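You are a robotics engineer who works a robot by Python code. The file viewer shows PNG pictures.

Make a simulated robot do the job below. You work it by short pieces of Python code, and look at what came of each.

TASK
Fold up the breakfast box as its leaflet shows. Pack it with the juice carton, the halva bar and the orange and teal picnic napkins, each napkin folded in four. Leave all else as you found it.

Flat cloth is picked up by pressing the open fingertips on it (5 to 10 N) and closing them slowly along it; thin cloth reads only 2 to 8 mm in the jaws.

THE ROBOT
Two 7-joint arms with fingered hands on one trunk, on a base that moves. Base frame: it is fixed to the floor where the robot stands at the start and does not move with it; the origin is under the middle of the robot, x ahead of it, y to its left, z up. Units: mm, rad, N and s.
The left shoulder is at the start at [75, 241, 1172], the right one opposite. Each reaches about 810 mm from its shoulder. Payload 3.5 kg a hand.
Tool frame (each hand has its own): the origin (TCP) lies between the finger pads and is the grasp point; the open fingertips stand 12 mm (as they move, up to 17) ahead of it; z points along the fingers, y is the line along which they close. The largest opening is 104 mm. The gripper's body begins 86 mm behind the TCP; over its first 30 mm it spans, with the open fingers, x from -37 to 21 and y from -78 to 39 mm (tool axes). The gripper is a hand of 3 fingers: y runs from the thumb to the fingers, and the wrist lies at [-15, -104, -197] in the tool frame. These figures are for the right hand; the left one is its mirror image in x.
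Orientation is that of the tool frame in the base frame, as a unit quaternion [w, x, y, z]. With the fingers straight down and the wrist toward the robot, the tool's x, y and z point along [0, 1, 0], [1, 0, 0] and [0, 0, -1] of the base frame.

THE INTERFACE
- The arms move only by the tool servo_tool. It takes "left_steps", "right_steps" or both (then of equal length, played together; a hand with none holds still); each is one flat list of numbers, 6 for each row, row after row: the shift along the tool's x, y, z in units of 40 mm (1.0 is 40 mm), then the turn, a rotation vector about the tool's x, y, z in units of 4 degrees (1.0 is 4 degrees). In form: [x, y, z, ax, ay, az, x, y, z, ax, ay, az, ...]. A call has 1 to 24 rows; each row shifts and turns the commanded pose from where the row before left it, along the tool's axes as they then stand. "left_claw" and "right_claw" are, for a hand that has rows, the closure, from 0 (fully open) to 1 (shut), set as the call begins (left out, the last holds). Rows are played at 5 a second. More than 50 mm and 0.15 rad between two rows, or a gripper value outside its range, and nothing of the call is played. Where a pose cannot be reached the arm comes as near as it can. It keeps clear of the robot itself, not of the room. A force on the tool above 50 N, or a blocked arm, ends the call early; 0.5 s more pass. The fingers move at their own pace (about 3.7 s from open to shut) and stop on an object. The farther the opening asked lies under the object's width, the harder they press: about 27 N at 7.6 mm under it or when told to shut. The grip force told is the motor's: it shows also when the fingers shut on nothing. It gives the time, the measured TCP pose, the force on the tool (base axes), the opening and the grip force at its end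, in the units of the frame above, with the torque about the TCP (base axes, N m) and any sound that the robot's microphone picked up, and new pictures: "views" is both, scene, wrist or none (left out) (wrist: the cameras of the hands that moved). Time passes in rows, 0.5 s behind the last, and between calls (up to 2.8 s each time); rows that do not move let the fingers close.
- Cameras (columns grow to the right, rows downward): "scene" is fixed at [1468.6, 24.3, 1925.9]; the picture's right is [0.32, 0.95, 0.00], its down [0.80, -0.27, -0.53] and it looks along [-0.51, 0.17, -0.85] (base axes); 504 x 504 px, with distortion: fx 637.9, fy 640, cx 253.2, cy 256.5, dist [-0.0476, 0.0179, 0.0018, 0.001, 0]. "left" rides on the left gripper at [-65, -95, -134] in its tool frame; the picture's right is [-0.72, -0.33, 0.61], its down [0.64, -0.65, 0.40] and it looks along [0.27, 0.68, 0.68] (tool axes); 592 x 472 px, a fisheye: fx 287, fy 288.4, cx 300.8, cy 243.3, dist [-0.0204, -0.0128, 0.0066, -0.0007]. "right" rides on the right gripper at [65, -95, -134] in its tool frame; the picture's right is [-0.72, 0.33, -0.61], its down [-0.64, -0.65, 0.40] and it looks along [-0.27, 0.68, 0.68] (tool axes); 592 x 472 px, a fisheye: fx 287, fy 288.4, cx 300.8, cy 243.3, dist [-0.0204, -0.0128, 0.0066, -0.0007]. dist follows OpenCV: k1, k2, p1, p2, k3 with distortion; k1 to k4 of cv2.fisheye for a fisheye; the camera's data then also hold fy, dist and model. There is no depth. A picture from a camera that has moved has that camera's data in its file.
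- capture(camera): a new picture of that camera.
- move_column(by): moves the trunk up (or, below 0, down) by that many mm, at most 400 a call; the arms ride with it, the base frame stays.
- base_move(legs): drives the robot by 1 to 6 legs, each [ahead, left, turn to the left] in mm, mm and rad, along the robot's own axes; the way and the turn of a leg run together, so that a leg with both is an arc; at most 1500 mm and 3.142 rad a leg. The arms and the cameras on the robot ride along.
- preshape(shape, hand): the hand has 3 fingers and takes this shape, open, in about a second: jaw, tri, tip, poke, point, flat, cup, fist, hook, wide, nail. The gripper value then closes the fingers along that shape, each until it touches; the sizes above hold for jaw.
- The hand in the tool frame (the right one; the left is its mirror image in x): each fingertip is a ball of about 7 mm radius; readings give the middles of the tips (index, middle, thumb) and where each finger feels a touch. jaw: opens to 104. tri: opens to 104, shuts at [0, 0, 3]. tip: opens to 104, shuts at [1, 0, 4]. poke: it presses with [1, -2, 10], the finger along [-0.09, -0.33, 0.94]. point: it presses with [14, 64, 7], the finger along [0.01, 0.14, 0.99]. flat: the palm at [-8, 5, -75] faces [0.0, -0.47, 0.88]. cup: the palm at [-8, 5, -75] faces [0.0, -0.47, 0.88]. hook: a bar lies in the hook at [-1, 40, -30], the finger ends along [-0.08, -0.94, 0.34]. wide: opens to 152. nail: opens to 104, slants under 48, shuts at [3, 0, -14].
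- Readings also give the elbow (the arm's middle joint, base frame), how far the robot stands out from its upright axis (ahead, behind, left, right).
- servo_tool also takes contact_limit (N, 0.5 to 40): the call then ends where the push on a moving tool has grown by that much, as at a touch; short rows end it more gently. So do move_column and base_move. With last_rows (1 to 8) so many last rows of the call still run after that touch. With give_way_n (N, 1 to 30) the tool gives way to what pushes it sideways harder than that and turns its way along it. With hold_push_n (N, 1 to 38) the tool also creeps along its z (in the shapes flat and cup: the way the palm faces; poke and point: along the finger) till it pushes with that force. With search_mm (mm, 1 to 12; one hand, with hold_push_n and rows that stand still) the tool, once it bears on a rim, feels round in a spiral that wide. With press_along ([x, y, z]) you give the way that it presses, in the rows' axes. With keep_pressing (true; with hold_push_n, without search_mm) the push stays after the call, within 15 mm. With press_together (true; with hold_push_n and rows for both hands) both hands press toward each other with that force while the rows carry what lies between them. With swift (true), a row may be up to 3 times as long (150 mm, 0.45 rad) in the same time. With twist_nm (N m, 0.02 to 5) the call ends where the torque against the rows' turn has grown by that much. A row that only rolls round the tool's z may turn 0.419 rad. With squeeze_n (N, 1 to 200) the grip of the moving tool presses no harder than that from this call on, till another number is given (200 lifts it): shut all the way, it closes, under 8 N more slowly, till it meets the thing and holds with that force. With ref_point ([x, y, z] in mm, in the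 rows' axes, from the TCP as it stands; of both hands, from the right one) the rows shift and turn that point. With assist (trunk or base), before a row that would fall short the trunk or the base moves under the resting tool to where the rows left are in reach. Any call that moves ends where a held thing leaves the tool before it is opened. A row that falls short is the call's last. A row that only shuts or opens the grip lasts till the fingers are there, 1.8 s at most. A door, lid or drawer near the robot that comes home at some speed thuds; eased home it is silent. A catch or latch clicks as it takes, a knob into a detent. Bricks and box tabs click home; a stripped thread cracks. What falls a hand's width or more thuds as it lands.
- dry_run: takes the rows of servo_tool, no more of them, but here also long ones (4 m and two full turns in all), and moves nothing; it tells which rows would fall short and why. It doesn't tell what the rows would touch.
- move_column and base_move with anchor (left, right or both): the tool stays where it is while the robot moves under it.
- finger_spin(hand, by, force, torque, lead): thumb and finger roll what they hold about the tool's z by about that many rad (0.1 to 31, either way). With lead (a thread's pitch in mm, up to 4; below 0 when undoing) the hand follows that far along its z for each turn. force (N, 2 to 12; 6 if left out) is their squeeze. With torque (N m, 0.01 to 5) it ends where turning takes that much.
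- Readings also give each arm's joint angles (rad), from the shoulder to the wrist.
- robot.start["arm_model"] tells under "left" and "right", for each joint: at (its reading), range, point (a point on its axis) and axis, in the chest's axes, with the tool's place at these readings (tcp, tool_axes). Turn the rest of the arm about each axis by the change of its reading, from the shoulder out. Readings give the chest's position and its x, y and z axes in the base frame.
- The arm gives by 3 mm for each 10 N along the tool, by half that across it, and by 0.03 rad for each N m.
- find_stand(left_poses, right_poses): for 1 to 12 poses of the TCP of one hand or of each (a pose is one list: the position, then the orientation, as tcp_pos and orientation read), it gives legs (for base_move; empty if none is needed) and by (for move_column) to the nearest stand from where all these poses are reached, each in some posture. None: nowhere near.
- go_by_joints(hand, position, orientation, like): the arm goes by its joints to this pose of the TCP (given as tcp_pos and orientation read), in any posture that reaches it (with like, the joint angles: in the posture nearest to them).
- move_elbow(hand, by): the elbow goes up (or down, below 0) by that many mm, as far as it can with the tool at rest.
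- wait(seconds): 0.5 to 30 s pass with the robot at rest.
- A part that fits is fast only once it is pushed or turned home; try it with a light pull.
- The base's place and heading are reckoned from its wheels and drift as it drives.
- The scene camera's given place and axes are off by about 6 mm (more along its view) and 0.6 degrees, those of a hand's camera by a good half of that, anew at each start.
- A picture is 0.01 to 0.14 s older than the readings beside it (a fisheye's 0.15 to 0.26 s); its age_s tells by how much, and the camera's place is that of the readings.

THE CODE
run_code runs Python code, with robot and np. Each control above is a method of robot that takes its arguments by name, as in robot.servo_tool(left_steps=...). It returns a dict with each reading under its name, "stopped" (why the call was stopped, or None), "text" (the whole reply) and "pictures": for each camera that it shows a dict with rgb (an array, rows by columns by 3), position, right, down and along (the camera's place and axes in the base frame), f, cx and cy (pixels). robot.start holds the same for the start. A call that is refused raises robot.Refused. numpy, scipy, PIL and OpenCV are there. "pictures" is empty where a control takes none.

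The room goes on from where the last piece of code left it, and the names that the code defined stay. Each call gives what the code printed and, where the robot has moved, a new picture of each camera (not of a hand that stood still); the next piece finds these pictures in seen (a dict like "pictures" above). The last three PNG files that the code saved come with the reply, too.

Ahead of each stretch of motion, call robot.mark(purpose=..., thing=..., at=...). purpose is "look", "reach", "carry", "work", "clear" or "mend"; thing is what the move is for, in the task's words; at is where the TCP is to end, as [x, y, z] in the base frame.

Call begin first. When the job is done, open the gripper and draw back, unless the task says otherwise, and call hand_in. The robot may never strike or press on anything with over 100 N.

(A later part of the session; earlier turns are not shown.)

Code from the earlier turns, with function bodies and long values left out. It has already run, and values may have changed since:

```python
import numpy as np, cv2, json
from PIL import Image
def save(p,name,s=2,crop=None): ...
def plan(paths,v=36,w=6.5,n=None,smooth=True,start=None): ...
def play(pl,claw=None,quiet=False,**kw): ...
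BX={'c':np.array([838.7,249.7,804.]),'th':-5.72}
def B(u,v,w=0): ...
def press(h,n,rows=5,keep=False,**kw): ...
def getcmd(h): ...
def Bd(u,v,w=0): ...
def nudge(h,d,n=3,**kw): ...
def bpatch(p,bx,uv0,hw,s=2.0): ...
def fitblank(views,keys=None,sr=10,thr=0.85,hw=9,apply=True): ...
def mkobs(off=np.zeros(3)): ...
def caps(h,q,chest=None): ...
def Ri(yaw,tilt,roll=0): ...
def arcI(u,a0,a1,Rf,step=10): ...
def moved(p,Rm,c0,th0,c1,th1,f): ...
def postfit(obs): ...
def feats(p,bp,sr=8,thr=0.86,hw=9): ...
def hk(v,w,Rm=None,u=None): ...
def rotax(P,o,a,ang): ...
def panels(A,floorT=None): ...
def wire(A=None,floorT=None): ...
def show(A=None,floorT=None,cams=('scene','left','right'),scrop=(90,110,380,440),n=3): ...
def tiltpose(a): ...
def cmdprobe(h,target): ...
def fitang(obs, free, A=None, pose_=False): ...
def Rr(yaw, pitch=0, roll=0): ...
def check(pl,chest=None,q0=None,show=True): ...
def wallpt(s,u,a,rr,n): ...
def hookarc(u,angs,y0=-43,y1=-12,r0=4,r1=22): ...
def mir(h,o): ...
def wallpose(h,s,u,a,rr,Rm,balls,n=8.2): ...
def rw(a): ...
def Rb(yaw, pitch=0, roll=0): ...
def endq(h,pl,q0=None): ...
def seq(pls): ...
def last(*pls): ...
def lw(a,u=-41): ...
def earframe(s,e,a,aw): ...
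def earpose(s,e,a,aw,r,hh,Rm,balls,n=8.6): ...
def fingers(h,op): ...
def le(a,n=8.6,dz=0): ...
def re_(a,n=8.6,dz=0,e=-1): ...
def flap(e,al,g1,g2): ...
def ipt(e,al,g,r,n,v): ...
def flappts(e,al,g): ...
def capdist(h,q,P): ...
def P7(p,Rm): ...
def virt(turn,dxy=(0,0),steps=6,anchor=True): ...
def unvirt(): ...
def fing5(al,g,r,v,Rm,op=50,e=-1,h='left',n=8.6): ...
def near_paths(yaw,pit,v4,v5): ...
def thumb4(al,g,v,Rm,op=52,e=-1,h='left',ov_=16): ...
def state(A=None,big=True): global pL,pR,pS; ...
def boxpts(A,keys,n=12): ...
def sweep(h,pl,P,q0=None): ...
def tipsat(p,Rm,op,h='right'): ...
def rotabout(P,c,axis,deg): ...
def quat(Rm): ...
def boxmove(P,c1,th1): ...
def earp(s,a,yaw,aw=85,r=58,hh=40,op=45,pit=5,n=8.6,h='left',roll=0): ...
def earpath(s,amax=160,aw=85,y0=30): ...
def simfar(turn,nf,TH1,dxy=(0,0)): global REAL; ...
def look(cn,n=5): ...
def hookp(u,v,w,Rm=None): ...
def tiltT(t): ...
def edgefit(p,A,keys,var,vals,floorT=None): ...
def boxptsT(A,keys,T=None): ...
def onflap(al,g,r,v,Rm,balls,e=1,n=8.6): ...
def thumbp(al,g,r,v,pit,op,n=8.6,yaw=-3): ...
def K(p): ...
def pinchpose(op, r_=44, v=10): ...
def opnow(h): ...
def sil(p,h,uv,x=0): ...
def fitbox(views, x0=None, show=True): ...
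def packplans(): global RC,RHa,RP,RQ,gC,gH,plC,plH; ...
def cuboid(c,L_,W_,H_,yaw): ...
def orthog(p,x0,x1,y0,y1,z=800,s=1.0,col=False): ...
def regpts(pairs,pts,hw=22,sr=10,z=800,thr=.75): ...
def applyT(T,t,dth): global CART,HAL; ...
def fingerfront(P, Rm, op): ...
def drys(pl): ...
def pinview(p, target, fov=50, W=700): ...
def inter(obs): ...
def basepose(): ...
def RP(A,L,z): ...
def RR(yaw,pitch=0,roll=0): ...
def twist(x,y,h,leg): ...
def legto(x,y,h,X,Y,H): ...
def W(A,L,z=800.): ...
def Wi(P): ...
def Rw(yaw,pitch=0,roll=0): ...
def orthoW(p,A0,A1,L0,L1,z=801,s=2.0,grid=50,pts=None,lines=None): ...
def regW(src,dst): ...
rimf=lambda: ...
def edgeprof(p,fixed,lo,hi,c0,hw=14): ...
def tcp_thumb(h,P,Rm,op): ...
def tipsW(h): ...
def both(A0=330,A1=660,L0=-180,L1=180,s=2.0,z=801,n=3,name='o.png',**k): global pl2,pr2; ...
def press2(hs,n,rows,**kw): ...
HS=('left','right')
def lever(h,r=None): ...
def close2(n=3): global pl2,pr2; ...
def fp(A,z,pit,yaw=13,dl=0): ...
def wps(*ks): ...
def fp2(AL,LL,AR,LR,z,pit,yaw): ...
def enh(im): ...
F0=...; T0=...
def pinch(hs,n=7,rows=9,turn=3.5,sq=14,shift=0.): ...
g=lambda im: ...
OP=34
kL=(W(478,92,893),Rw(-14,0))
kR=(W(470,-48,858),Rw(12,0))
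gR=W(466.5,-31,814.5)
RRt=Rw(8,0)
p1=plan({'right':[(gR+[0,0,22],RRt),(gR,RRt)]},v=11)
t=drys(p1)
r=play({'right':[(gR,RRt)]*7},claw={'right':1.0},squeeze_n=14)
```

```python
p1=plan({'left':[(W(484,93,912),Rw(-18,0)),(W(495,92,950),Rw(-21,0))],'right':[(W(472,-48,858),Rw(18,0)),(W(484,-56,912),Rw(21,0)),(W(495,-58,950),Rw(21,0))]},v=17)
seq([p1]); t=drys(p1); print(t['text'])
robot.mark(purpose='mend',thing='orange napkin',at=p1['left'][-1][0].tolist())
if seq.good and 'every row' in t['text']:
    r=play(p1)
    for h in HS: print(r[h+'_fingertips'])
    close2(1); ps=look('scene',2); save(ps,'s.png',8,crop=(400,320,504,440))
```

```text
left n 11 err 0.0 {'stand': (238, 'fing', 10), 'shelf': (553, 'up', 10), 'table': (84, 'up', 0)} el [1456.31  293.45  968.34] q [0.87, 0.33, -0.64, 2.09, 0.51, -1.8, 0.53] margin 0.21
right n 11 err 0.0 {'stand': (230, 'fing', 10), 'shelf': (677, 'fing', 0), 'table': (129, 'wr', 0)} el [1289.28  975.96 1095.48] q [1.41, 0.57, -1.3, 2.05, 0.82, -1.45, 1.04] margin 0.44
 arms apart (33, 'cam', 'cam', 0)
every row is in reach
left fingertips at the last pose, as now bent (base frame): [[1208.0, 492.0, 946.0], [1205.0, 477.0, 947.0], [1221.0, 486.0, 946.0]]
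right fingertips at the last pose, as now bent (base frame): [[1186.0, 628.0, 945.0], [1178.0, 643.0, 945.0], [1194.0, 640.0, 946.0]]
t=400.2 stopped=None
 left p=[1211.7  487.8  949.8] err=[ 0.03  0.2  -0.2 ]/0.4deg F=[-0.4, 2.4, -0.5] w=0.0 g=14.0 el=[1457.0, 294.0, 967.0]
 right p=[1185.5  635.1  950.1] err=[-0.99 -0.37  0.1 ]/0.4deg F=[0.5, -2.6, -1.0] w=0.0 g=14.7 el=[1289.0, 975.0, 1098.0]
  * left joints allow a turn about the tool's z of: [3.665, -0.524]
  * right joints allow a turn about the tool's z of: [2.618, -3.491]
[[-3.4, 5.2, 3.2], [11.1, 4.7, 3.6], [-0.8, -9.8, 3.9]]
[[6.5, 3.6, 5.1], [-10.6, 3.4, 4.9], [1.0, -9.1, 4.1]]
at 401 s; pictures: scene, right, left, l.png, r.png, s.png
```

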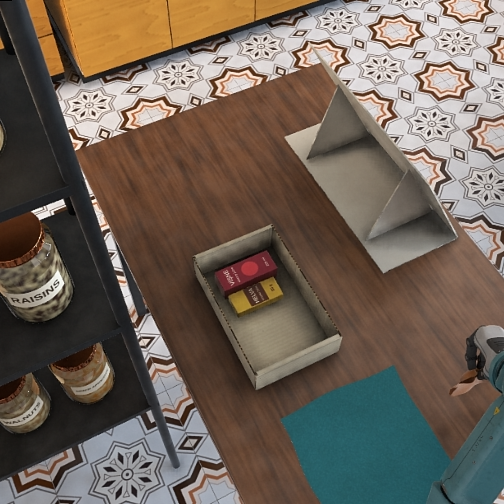

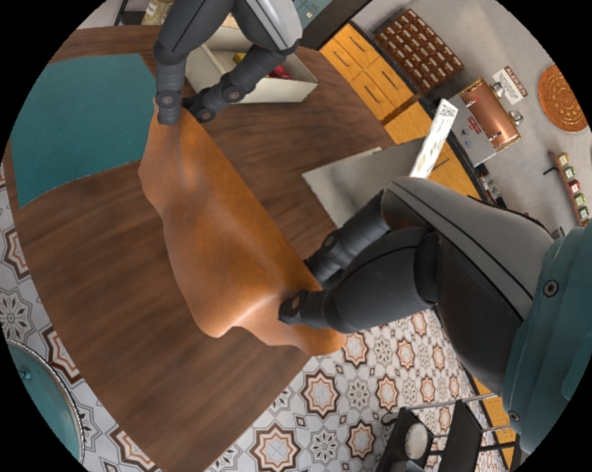

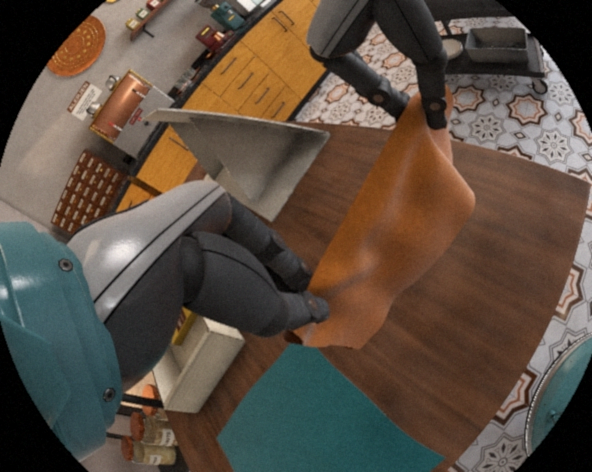

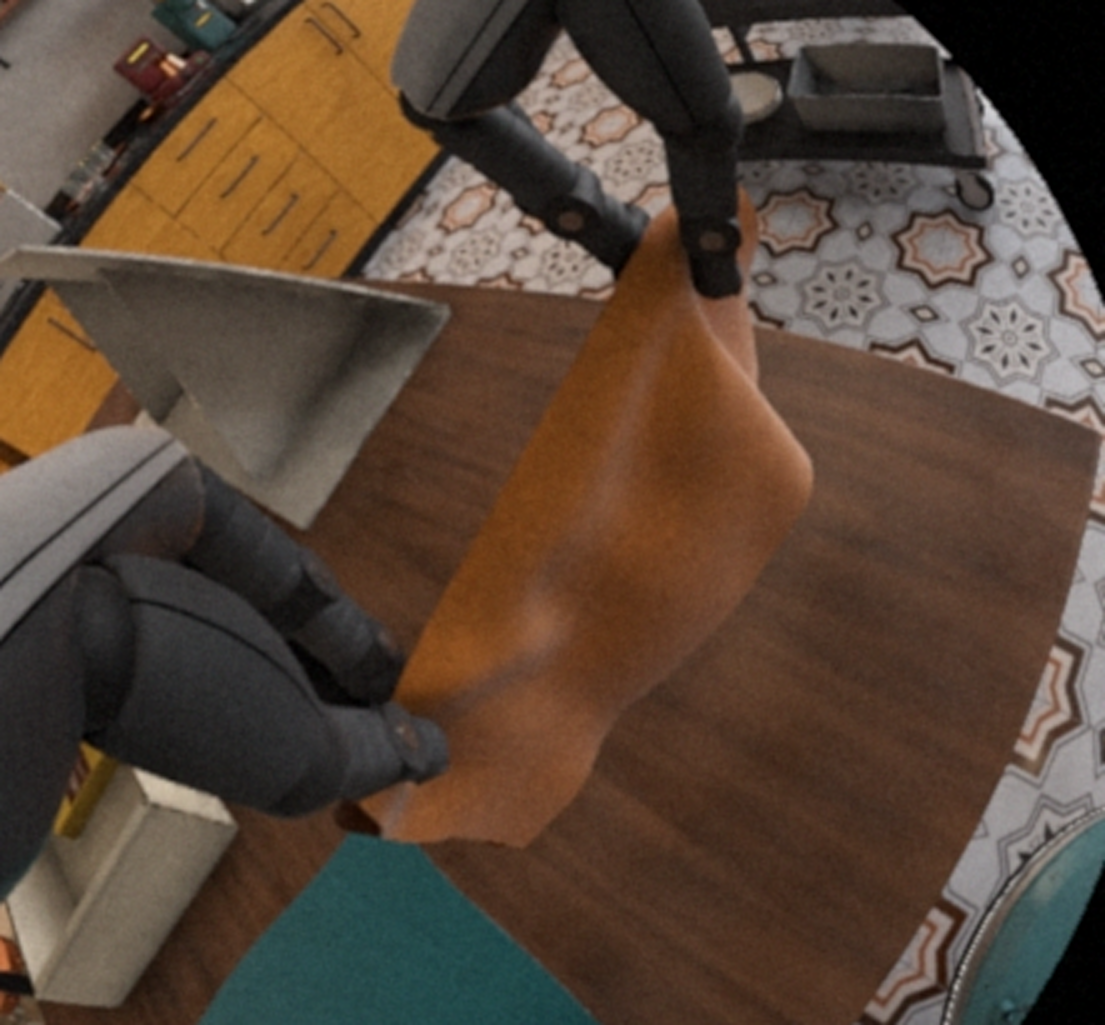

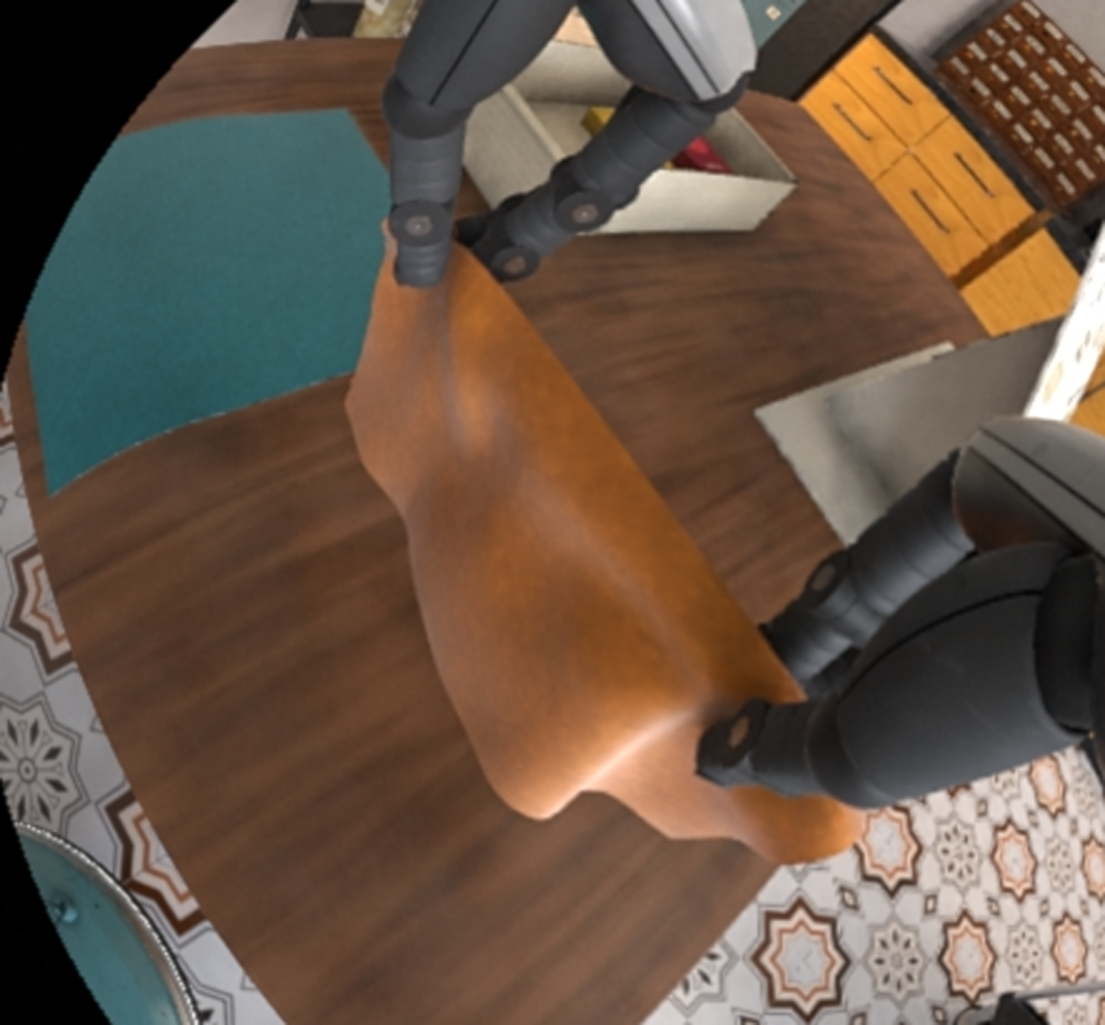

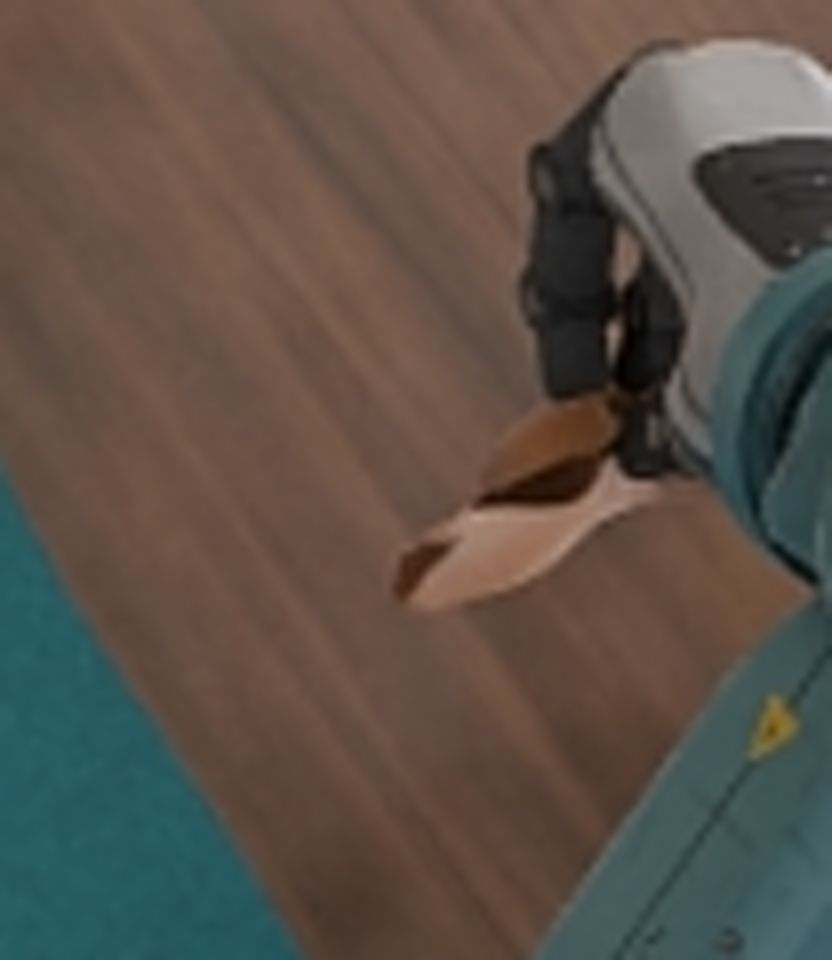

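```python
def fp3(A,z,pit,half=72,yl=22,yr=27,rr=-10,c=12): return {'left':(W(A,c+half,z),Rw(-yl,pit)),'right':(W(A,c-half,z),Rw(yr,pit,rr))}
ks=[fp3(560,948,0),fp3(590,930,0),fp3(572,897,4),fp3(538,856,10),fp3(503,830,16),fp3(474,823,20)]
p1=plan(wps(*ks),v=17)
seq([p1]); t=drys(p1); print(t['text'])
```

```text
left n 18 err 0.0 {'stand': (151, 'fing', 6), 'shelf': (514, 'fore', 6), 'table': (47, 'up', 17)} el [1600.9   279.09  903.29] q [0.32, 0.47, -0.71, 2.14, -0.0, -1.04, 0.56] margin 0.22
right n 18 err 0.0 {'stand': (139, 'fing', 6), 'shelf': (638, 'fing', 6), 'table': (83, 'cam', 17)} el [1347.21 1008.72 1006.8 ] q [1.02, 0.65, -1.55, 2.12, -0.1, -1.16, 1.16] margin 0.39
 arms apart (46, 'cam', 'cam', 5)
every row is in reach
left fingertips at the last pose, as now bent (base frame): [[1226.0, 504.0, 821.0], [1223.0, 489.0, 822.0], [1238.0, 498.0, 816.0]]
right fingertips at the last pose, as now bent (base frame): [[1205.0, 633.0, 818.0], [1196.0, 647.0, 821.0], [1212.0, 645.0, 816.0]]
at 401 s; pictures: scene
```

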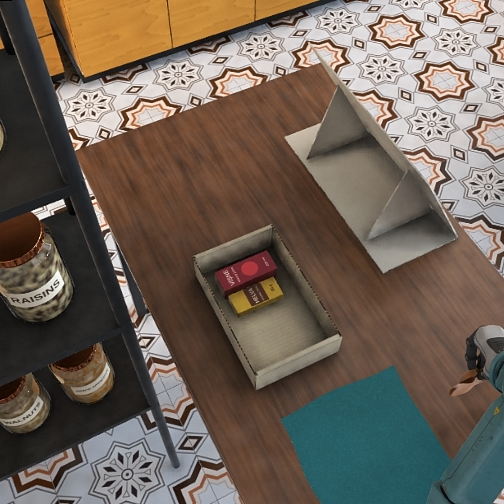

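```python
robot.mark(purpose='mend',thing='orange napkin',at=p1['left'][-1][0].tolist())
r=play(p1)
for h in HS: print(r[h+'_fingertips'])
close2(1); both(n=1,A0=420,A1=680)
```

```text
t=404.7 stopped=None
 left p=[1231.   498.6  823.3] err=[-0.03 -0.41  0.3 ]/0.3deg F=[-1.4, 1.0, -0.2] w=0.0 g=13.6 el=[1600.0, 277.0, 904.0]
 right p=[1207.2  641.   822.5] err=[ 0.35  0.04 -0.5 ]/0.2deg F=[-0.3, -1.1, -1.0] w=0.0 g=14.0 el=[1346.0, 1008.0, 1007.0]
  * left joints allow a turn about the tool's z of: [5.061, -0.873]
  * right joints allow a turn about the tool's z of: [1.745, -1.222]
[[-3.4, 5.2, 3.2], [11.1, 4.7, 3.6], [-0.8, -9.8, 3.9]]
[[6.5, 3.6, 5.1], [-10.6, 3.4, 4.9], [1.0, -9.1, 4.1]]
at 405 s; pictures: scene, right, left, l.png, r.png, o.png
```

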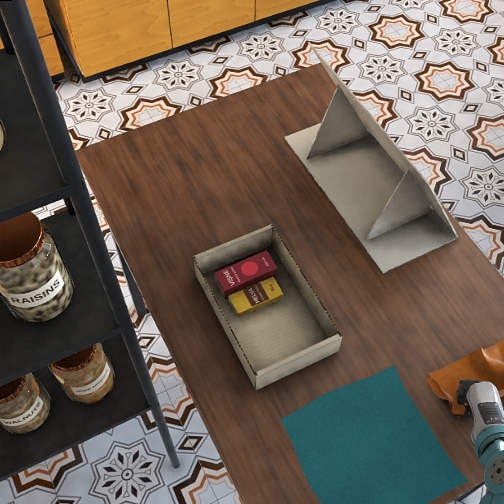

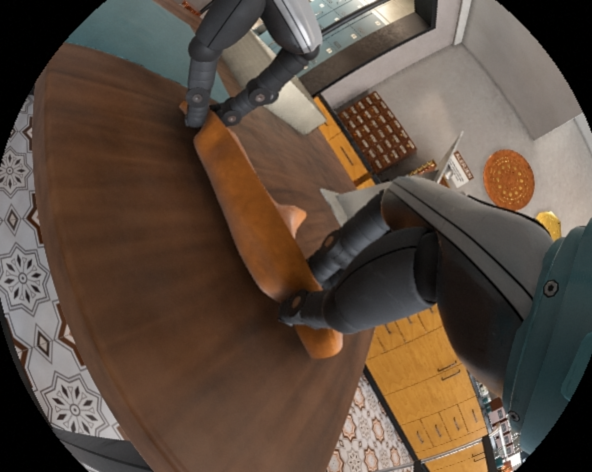

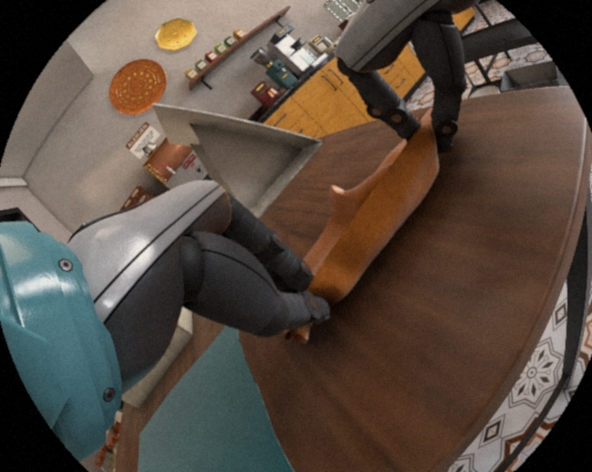

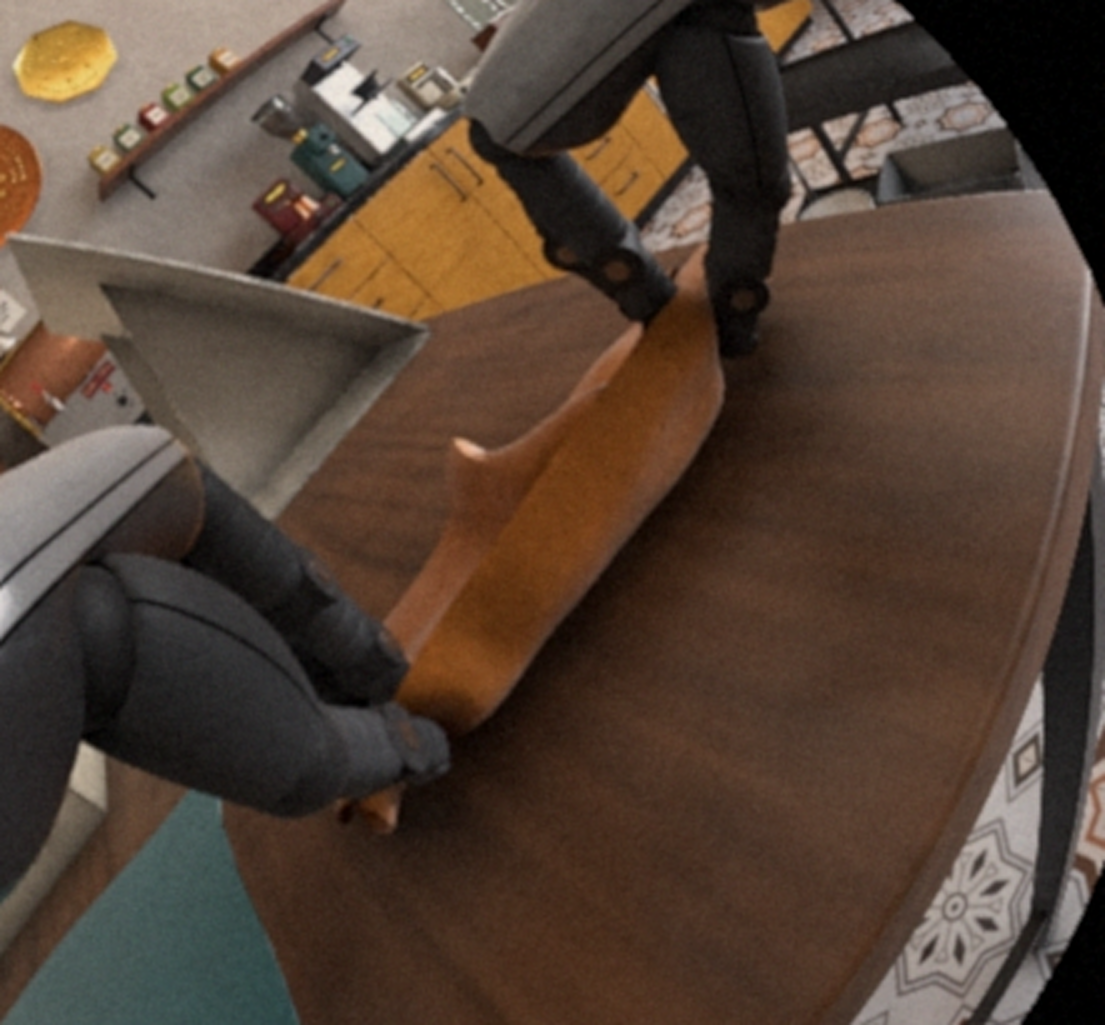

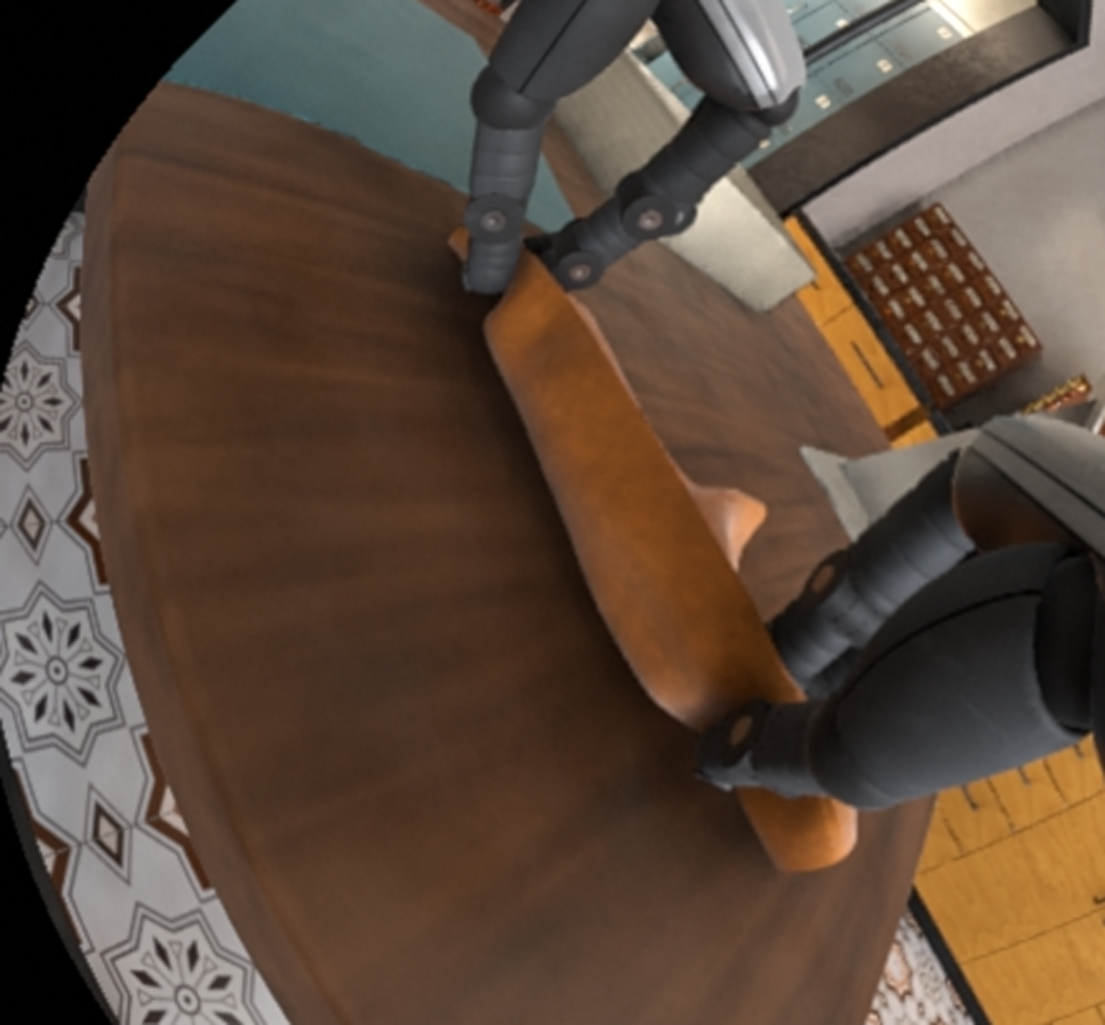

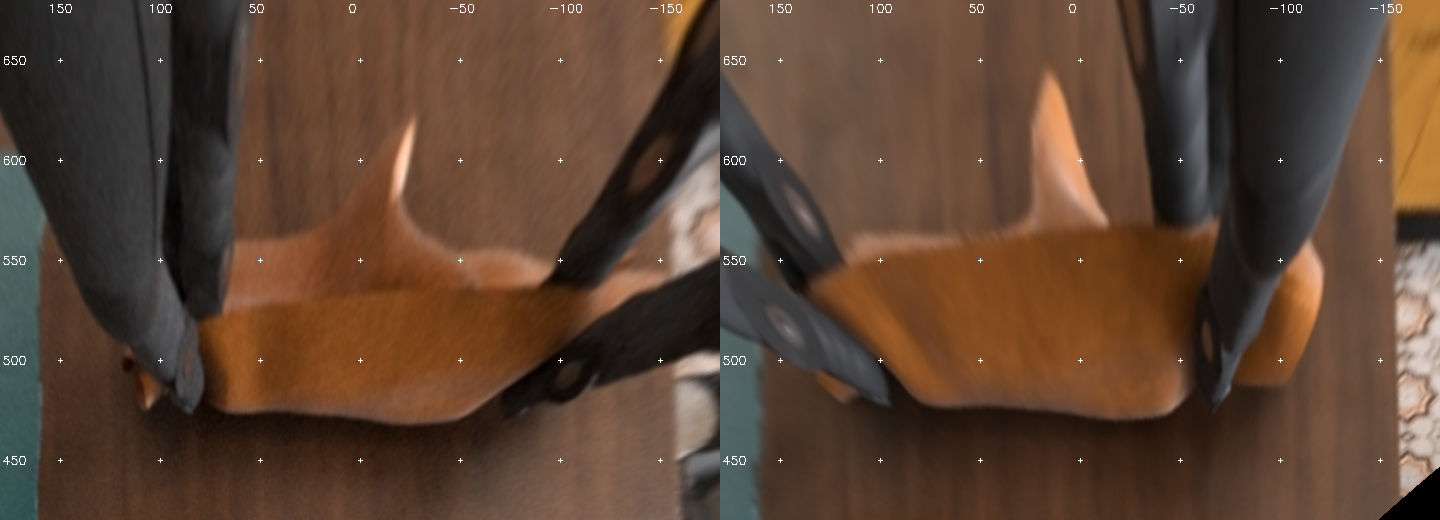

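```python
ps=look('scene',4); save(ps,'s.png',9,crop=(400,320,504,430))
```

```text
at 405 s; pictures: s.png
```

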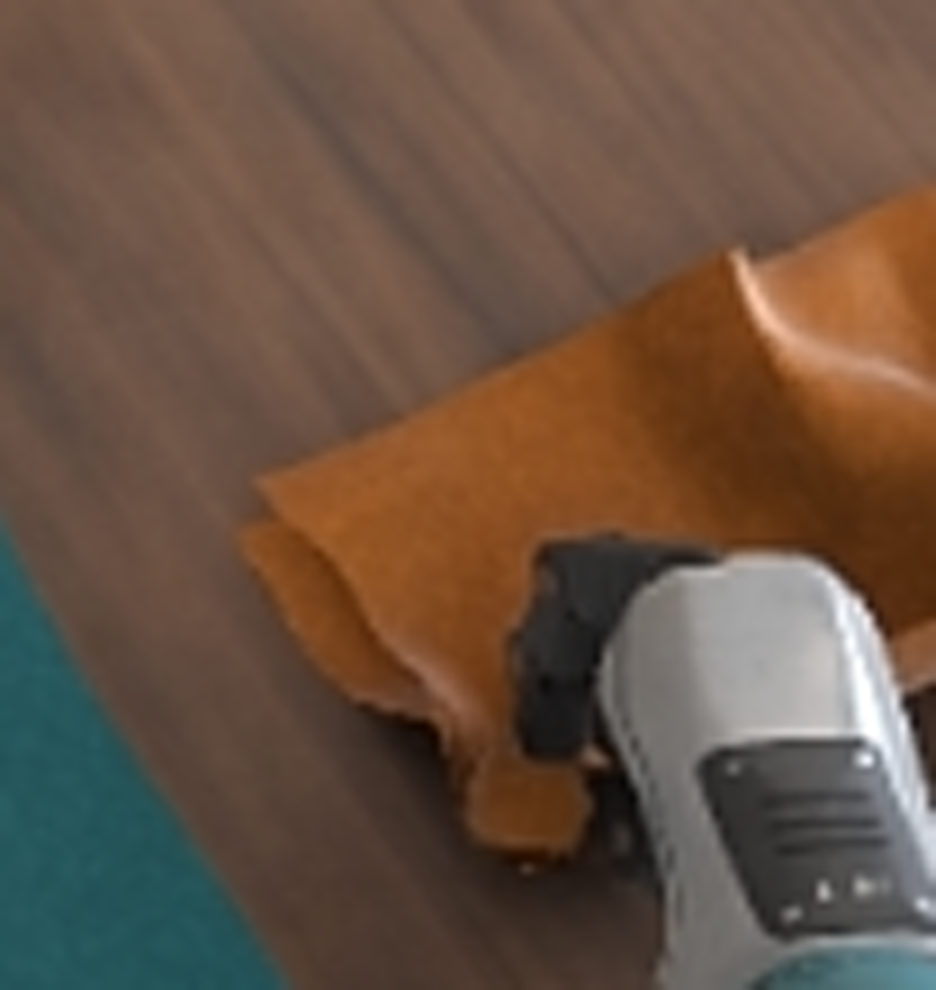

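```python
OP=40
k1=fp3(462,828,17); k2=fp3(450,834,12,half=76); k3=fp3(470,890,0,half=100,yl=20,yr=24,rr=0)
pa=plan(wps(k1,k2),n=7); pb=plan(wps(fp3(452,862,7,half=84,rr=-5),k3),v=18,start=last(pa))
p1={h:pa[h]+pb[h] for h in HS}
seq([p1]); t=drys(p1); print(t['text'])
robot.mark(purpose='clear',thing='orange napkin',at=k3['left'][0].tolist())
if seq.good and 'every row' in t['text']:
    r=play(p1,claw={h:1-OP/104 for h in HS})
    close2(2); both(n=2,A0=400,A1=640)
```

```text
left n 12 err 0.0 {'stand': (278, 'fing', 11), 'shelf': (567, 'hand', 11), 'table': (48, 'up', 0)} el [1512.23  279.93  934.29] q [0.65, 0.41, -0.63, 2.18, 0.41, -1.68, 0.5] margin 0.26
right n 12 err 0.0 {'stand': (257, 'fing', 11), 'shelf': (695, 'fing', 0), 'table': (85, 'cam', 0)} el [1316.67 1016.96 1066.84] q [1.26, 0.7, -1.36, 2.15, 0.69, -1.31, 1.01] margin 0.29
 arms apart (78, 'cam', 'cam', 4)
every row is in reach
left fingertips at the last pose, as now bent (base frame): [[1236.0, 477.0, 886.0], [1233.0, 462.0, 887.0], [1249.0, 471.0, 886.0]]
right fingertips at the last pose, as now bent (base frame): [[1206.0, 662.0, 885.0], [1197.0, 676.0, 885.0], [1214.0, 673.0, 886.0]]
t=408.2 stopped=None
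 left p=[1239.5  471.7  889.8] err=[-0.18 -0.38 -0.2 ]/0.0deg F=[0.0, -0.4, 0.1] w=39.7 g=0.1 el=[1513.0, 281.0, 933.0]
 right p=[1205.7  669.8  890.1] err=[-0.4   0.56  0.1 ]/0.3deg F=[-0.2, 0.3, -0.2] w=41.5 g=0.1 el=[1317.0, 1016.0, 1066.0]
  * left joints allow a turn about the tool's z of: [3.84, -0.524]
  * right joints allow a turn about the tool's z of: [2.094, -3.665]
at 408 s; pictures: scene, right, left, l.png, r.png, o.png
```

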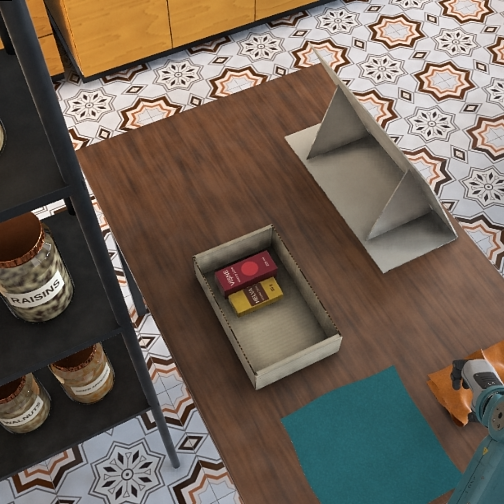

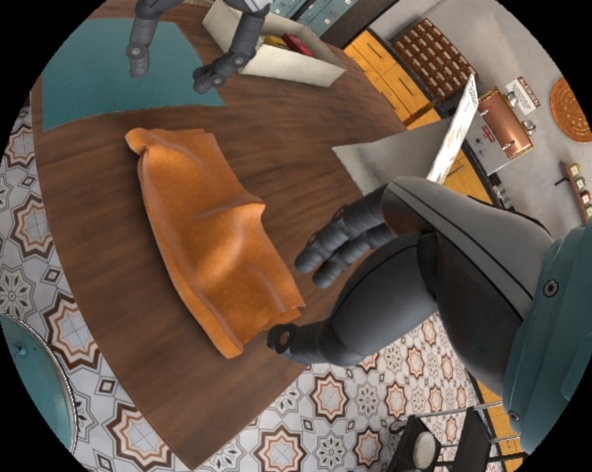

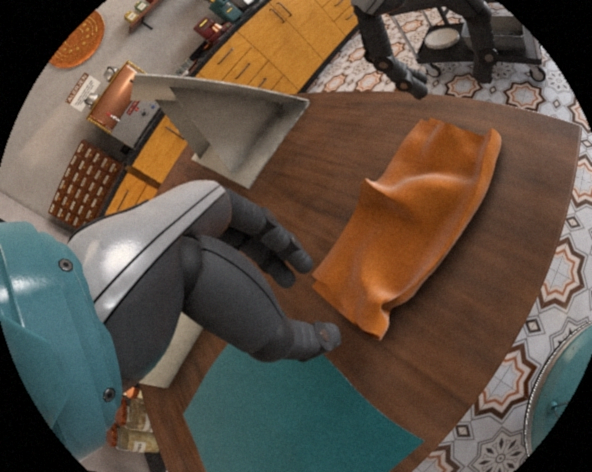

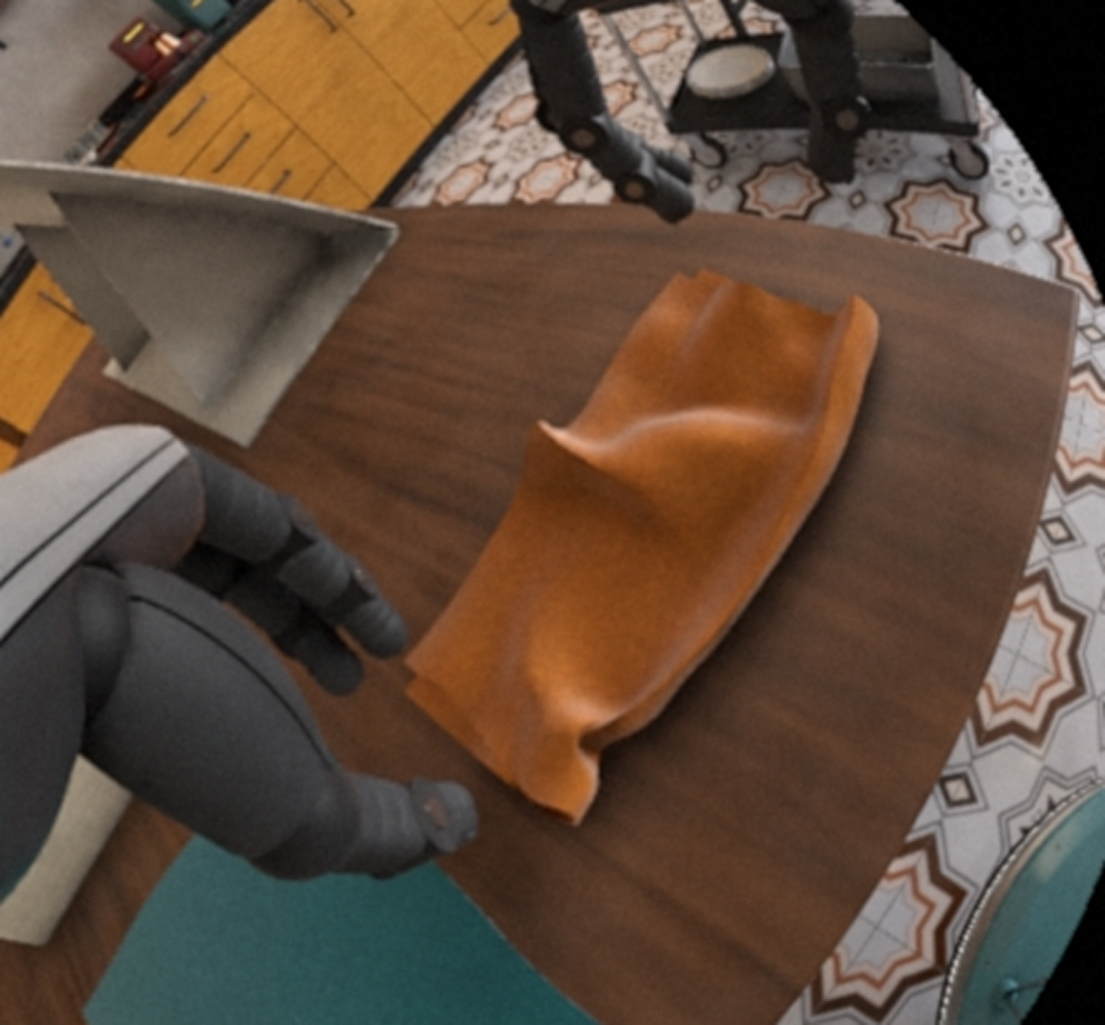

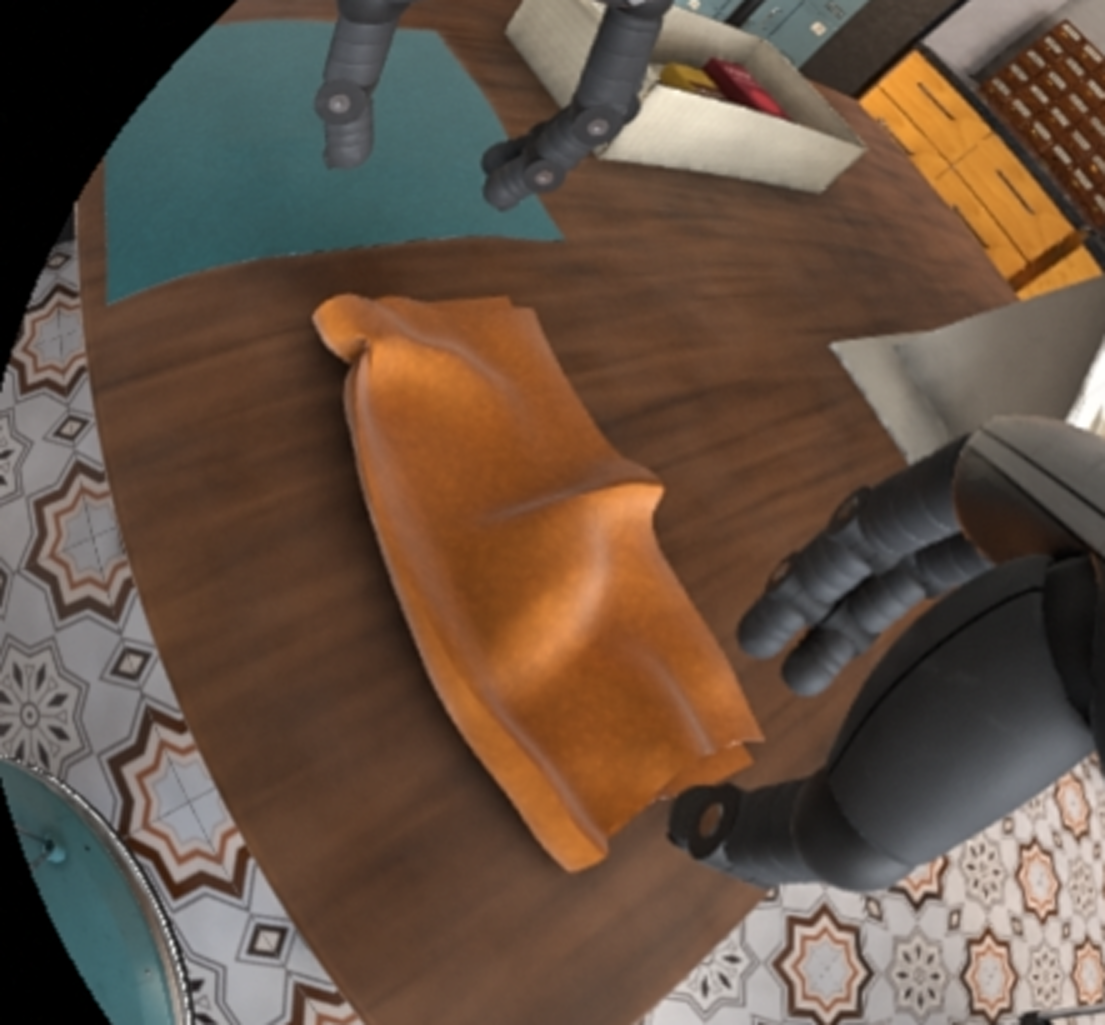

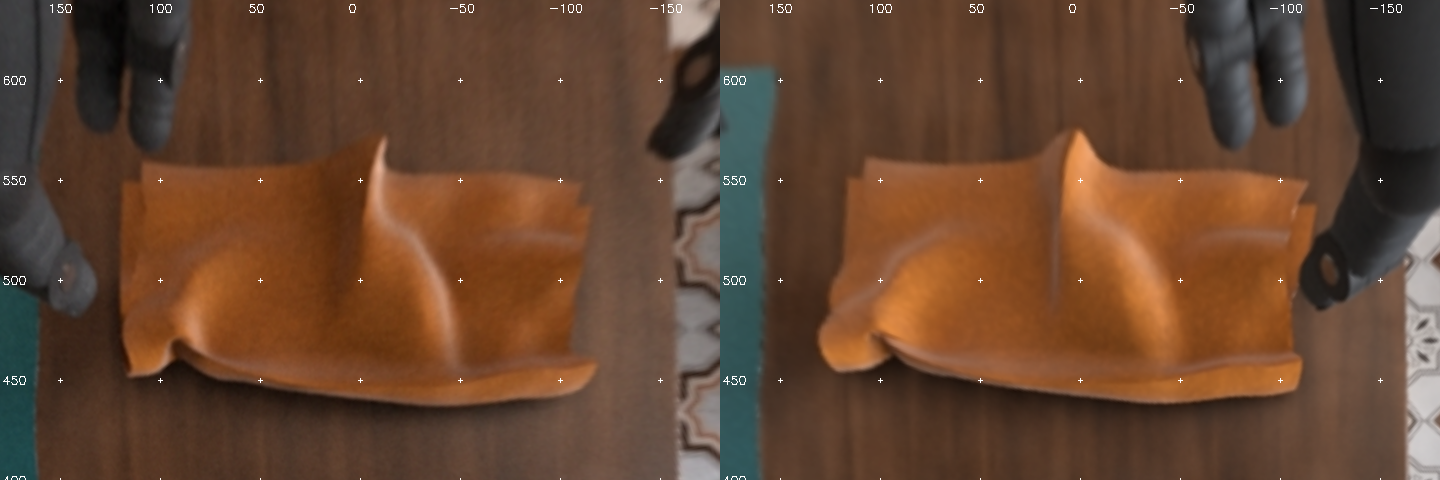

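```python
OP=70
RL=Rw(-88,-0.3)
```

```text
at 408 s; pictures: none, as the robot has not moved
```

```python
# note: Rr applies pitch before yaw, so pitch is about the hand's own x
gL=W(489,1,812.6)
p1=plan({'left':[(W(482,40,880),Rw(-60,0)),(gL+[0,0,45],RL),(gL+[0,0,4.5],RL)],'right':[(W(440,-175,910),Rw(40,0))]},v=24)
seq([p1]); t=drys(p1); print(t['text'])
print('box centre',Wi(BX['c']),'u=+125',Wi(B(125,0,0)),'u=40',Wi(B(40,0,0)))
def Rbx(yaw,pitch=0,roll=0): return Rb(180+yaw,pitch,roll)
poses=[(B(122,0,95),Rbx(0,0)),(B(40,0,22),Rbx(0,-15)),(B(15,0,32),Rbx(0,-15)),(B(30,0,110),Rbx(0,0))]
print(robot.find_stand(left_poses=[list(map(float,np.r_[p,quat(Rm)])) for p,Rm in poses])['text'])
```

```text
left n 14 err 0.0 {'stand': (246, 'fore', 11), 'shelf': (534, 'fore', 10), 'table': (79, 'up', 0)} el [1442.27  328.45  965.88] q [0.89, 0.22, -0.83, 1.45, 1.1, -1.35, -0.74] margin 0.35
right n 14 err 0.0 {'stand': (258, 'fing', 0), 'shelf': (717, 'fing', 0), 'table': (200, 'wr', 0)} el [1377.37 1110.68 1110.19] q [1.28, 1.1, -1.32, 2.26, 1.02, -1.01, 0.52] margin 0.25
 arms apart (66, 'fing', 'fing', 9)
every row is in reach
left fingertips at the last pose, as now bent (base frame): [[1203.0, 605.0, 813.0], [1186.0, 602.0, 813.0], [1208.0, 550.0, 814.0]]
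right fingertips at the last pose, as now bent (base frame): [[1208.0, 735.0, 906.0], [1195.0, 746.0, 906.0], [1239.0, 782.0, 907.0]]
box centre [814.03 323.62 802.8 ] u=+125 [689.03 323.08 802.8 ] u=40 [774.03 323.45 802.8 ]
legs: [[75.0, 75.0, 0.0], [0.0, 0.0, -0.262]]
by: -200.0
at 408 s; pictures: scene
```

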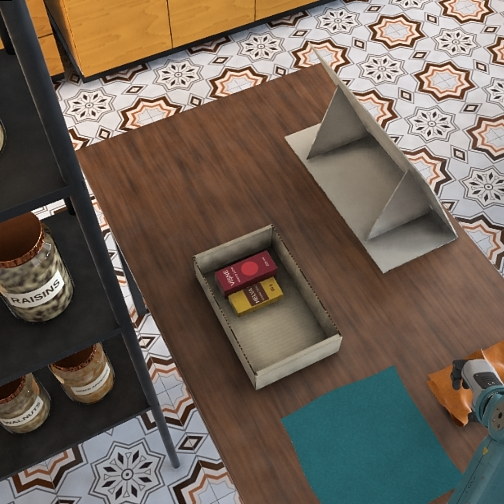

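```python
robot.mark(purpose='reach',thing='orange napkin',at=gL.tolist())
r=play(p1,claw={'left':1-OP/104})
if not r['stopped']:
    T0['left']=np.array(r['left_wrist_torque']); F0['left']=np.array(r['left_wrist_force'])
    robot.mark(purpose='work',thing='orange napkin',at=gL.tolist())
    r=press2(['left'],8,5,keep_pressing=True); print(lever('left'),tipsW('left').tolist(),r['left_fingertips'])
    pl2=look('left',2); pr2=look('right',2); save(pl2,'l.png',1.8); save(pr2,'r.png',3,crop=(20,0,330,300))
```

```text
t=411.3 stopped=None
 left p=[1202.1  577.8  816.9] err=[-0.21 -0.51 -0.2 ]/0.2deg F=[0.1, 0.1, -0.4] w=70.4 g=0.0 el=[1443.0, 328.0, 965.0]
 right p=[1220.4  760.   909.5] err=[-0.66 -0.04 -0.5 ]/0.3deg F=[-0.2, 0.1, -0.4] w=41.5 g=0.2 el=[1378.0, 1110.0, 1108.0]
  * left joints allow a turn about the tool's z of: [1.222, -2.094]
  * right joints allow a turn about the tool's z of: [2.269, -3.491]
t=412.4 stopped=None
 left p=[1201.7  578.5  811.9] err=[-0.61  0.19 -5.2 ]/0.7deg F=[0.4, -0.4, 8.0] w=70.4 g=0.1 el=[1445.0, 329.0, 963.0]
 right p=[1220.9  759.8  909.4] err=[-0.16 -0.24 -0.6 ]/0.3deg F=[-0.3, 0.1, -0.3] w=41.5 g=0.1 el=[1377.0, 1110.0, 1107.0]
  * left_mean force: [-0.08, -0.45, 4.33]
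  * left_still pressing with: 8
  * right_mean force: [-0.16, 0.19, -0.28]
  * left joints allow a turn about the tool's z of: [1.222, -1.92]
F 8.4  y 26  x 3 [[485.2, -41.7, 808.6], [502.0, -39.9, 808.0], [487.8, 43.7, 809.2]] [[-6.0, 42.2, 3.5], [10.9, 41.0, 4.1], [-0.2, -43.0, 2.5]]
at 412 s; pictures: scene, right, left, l.png, r.png
```

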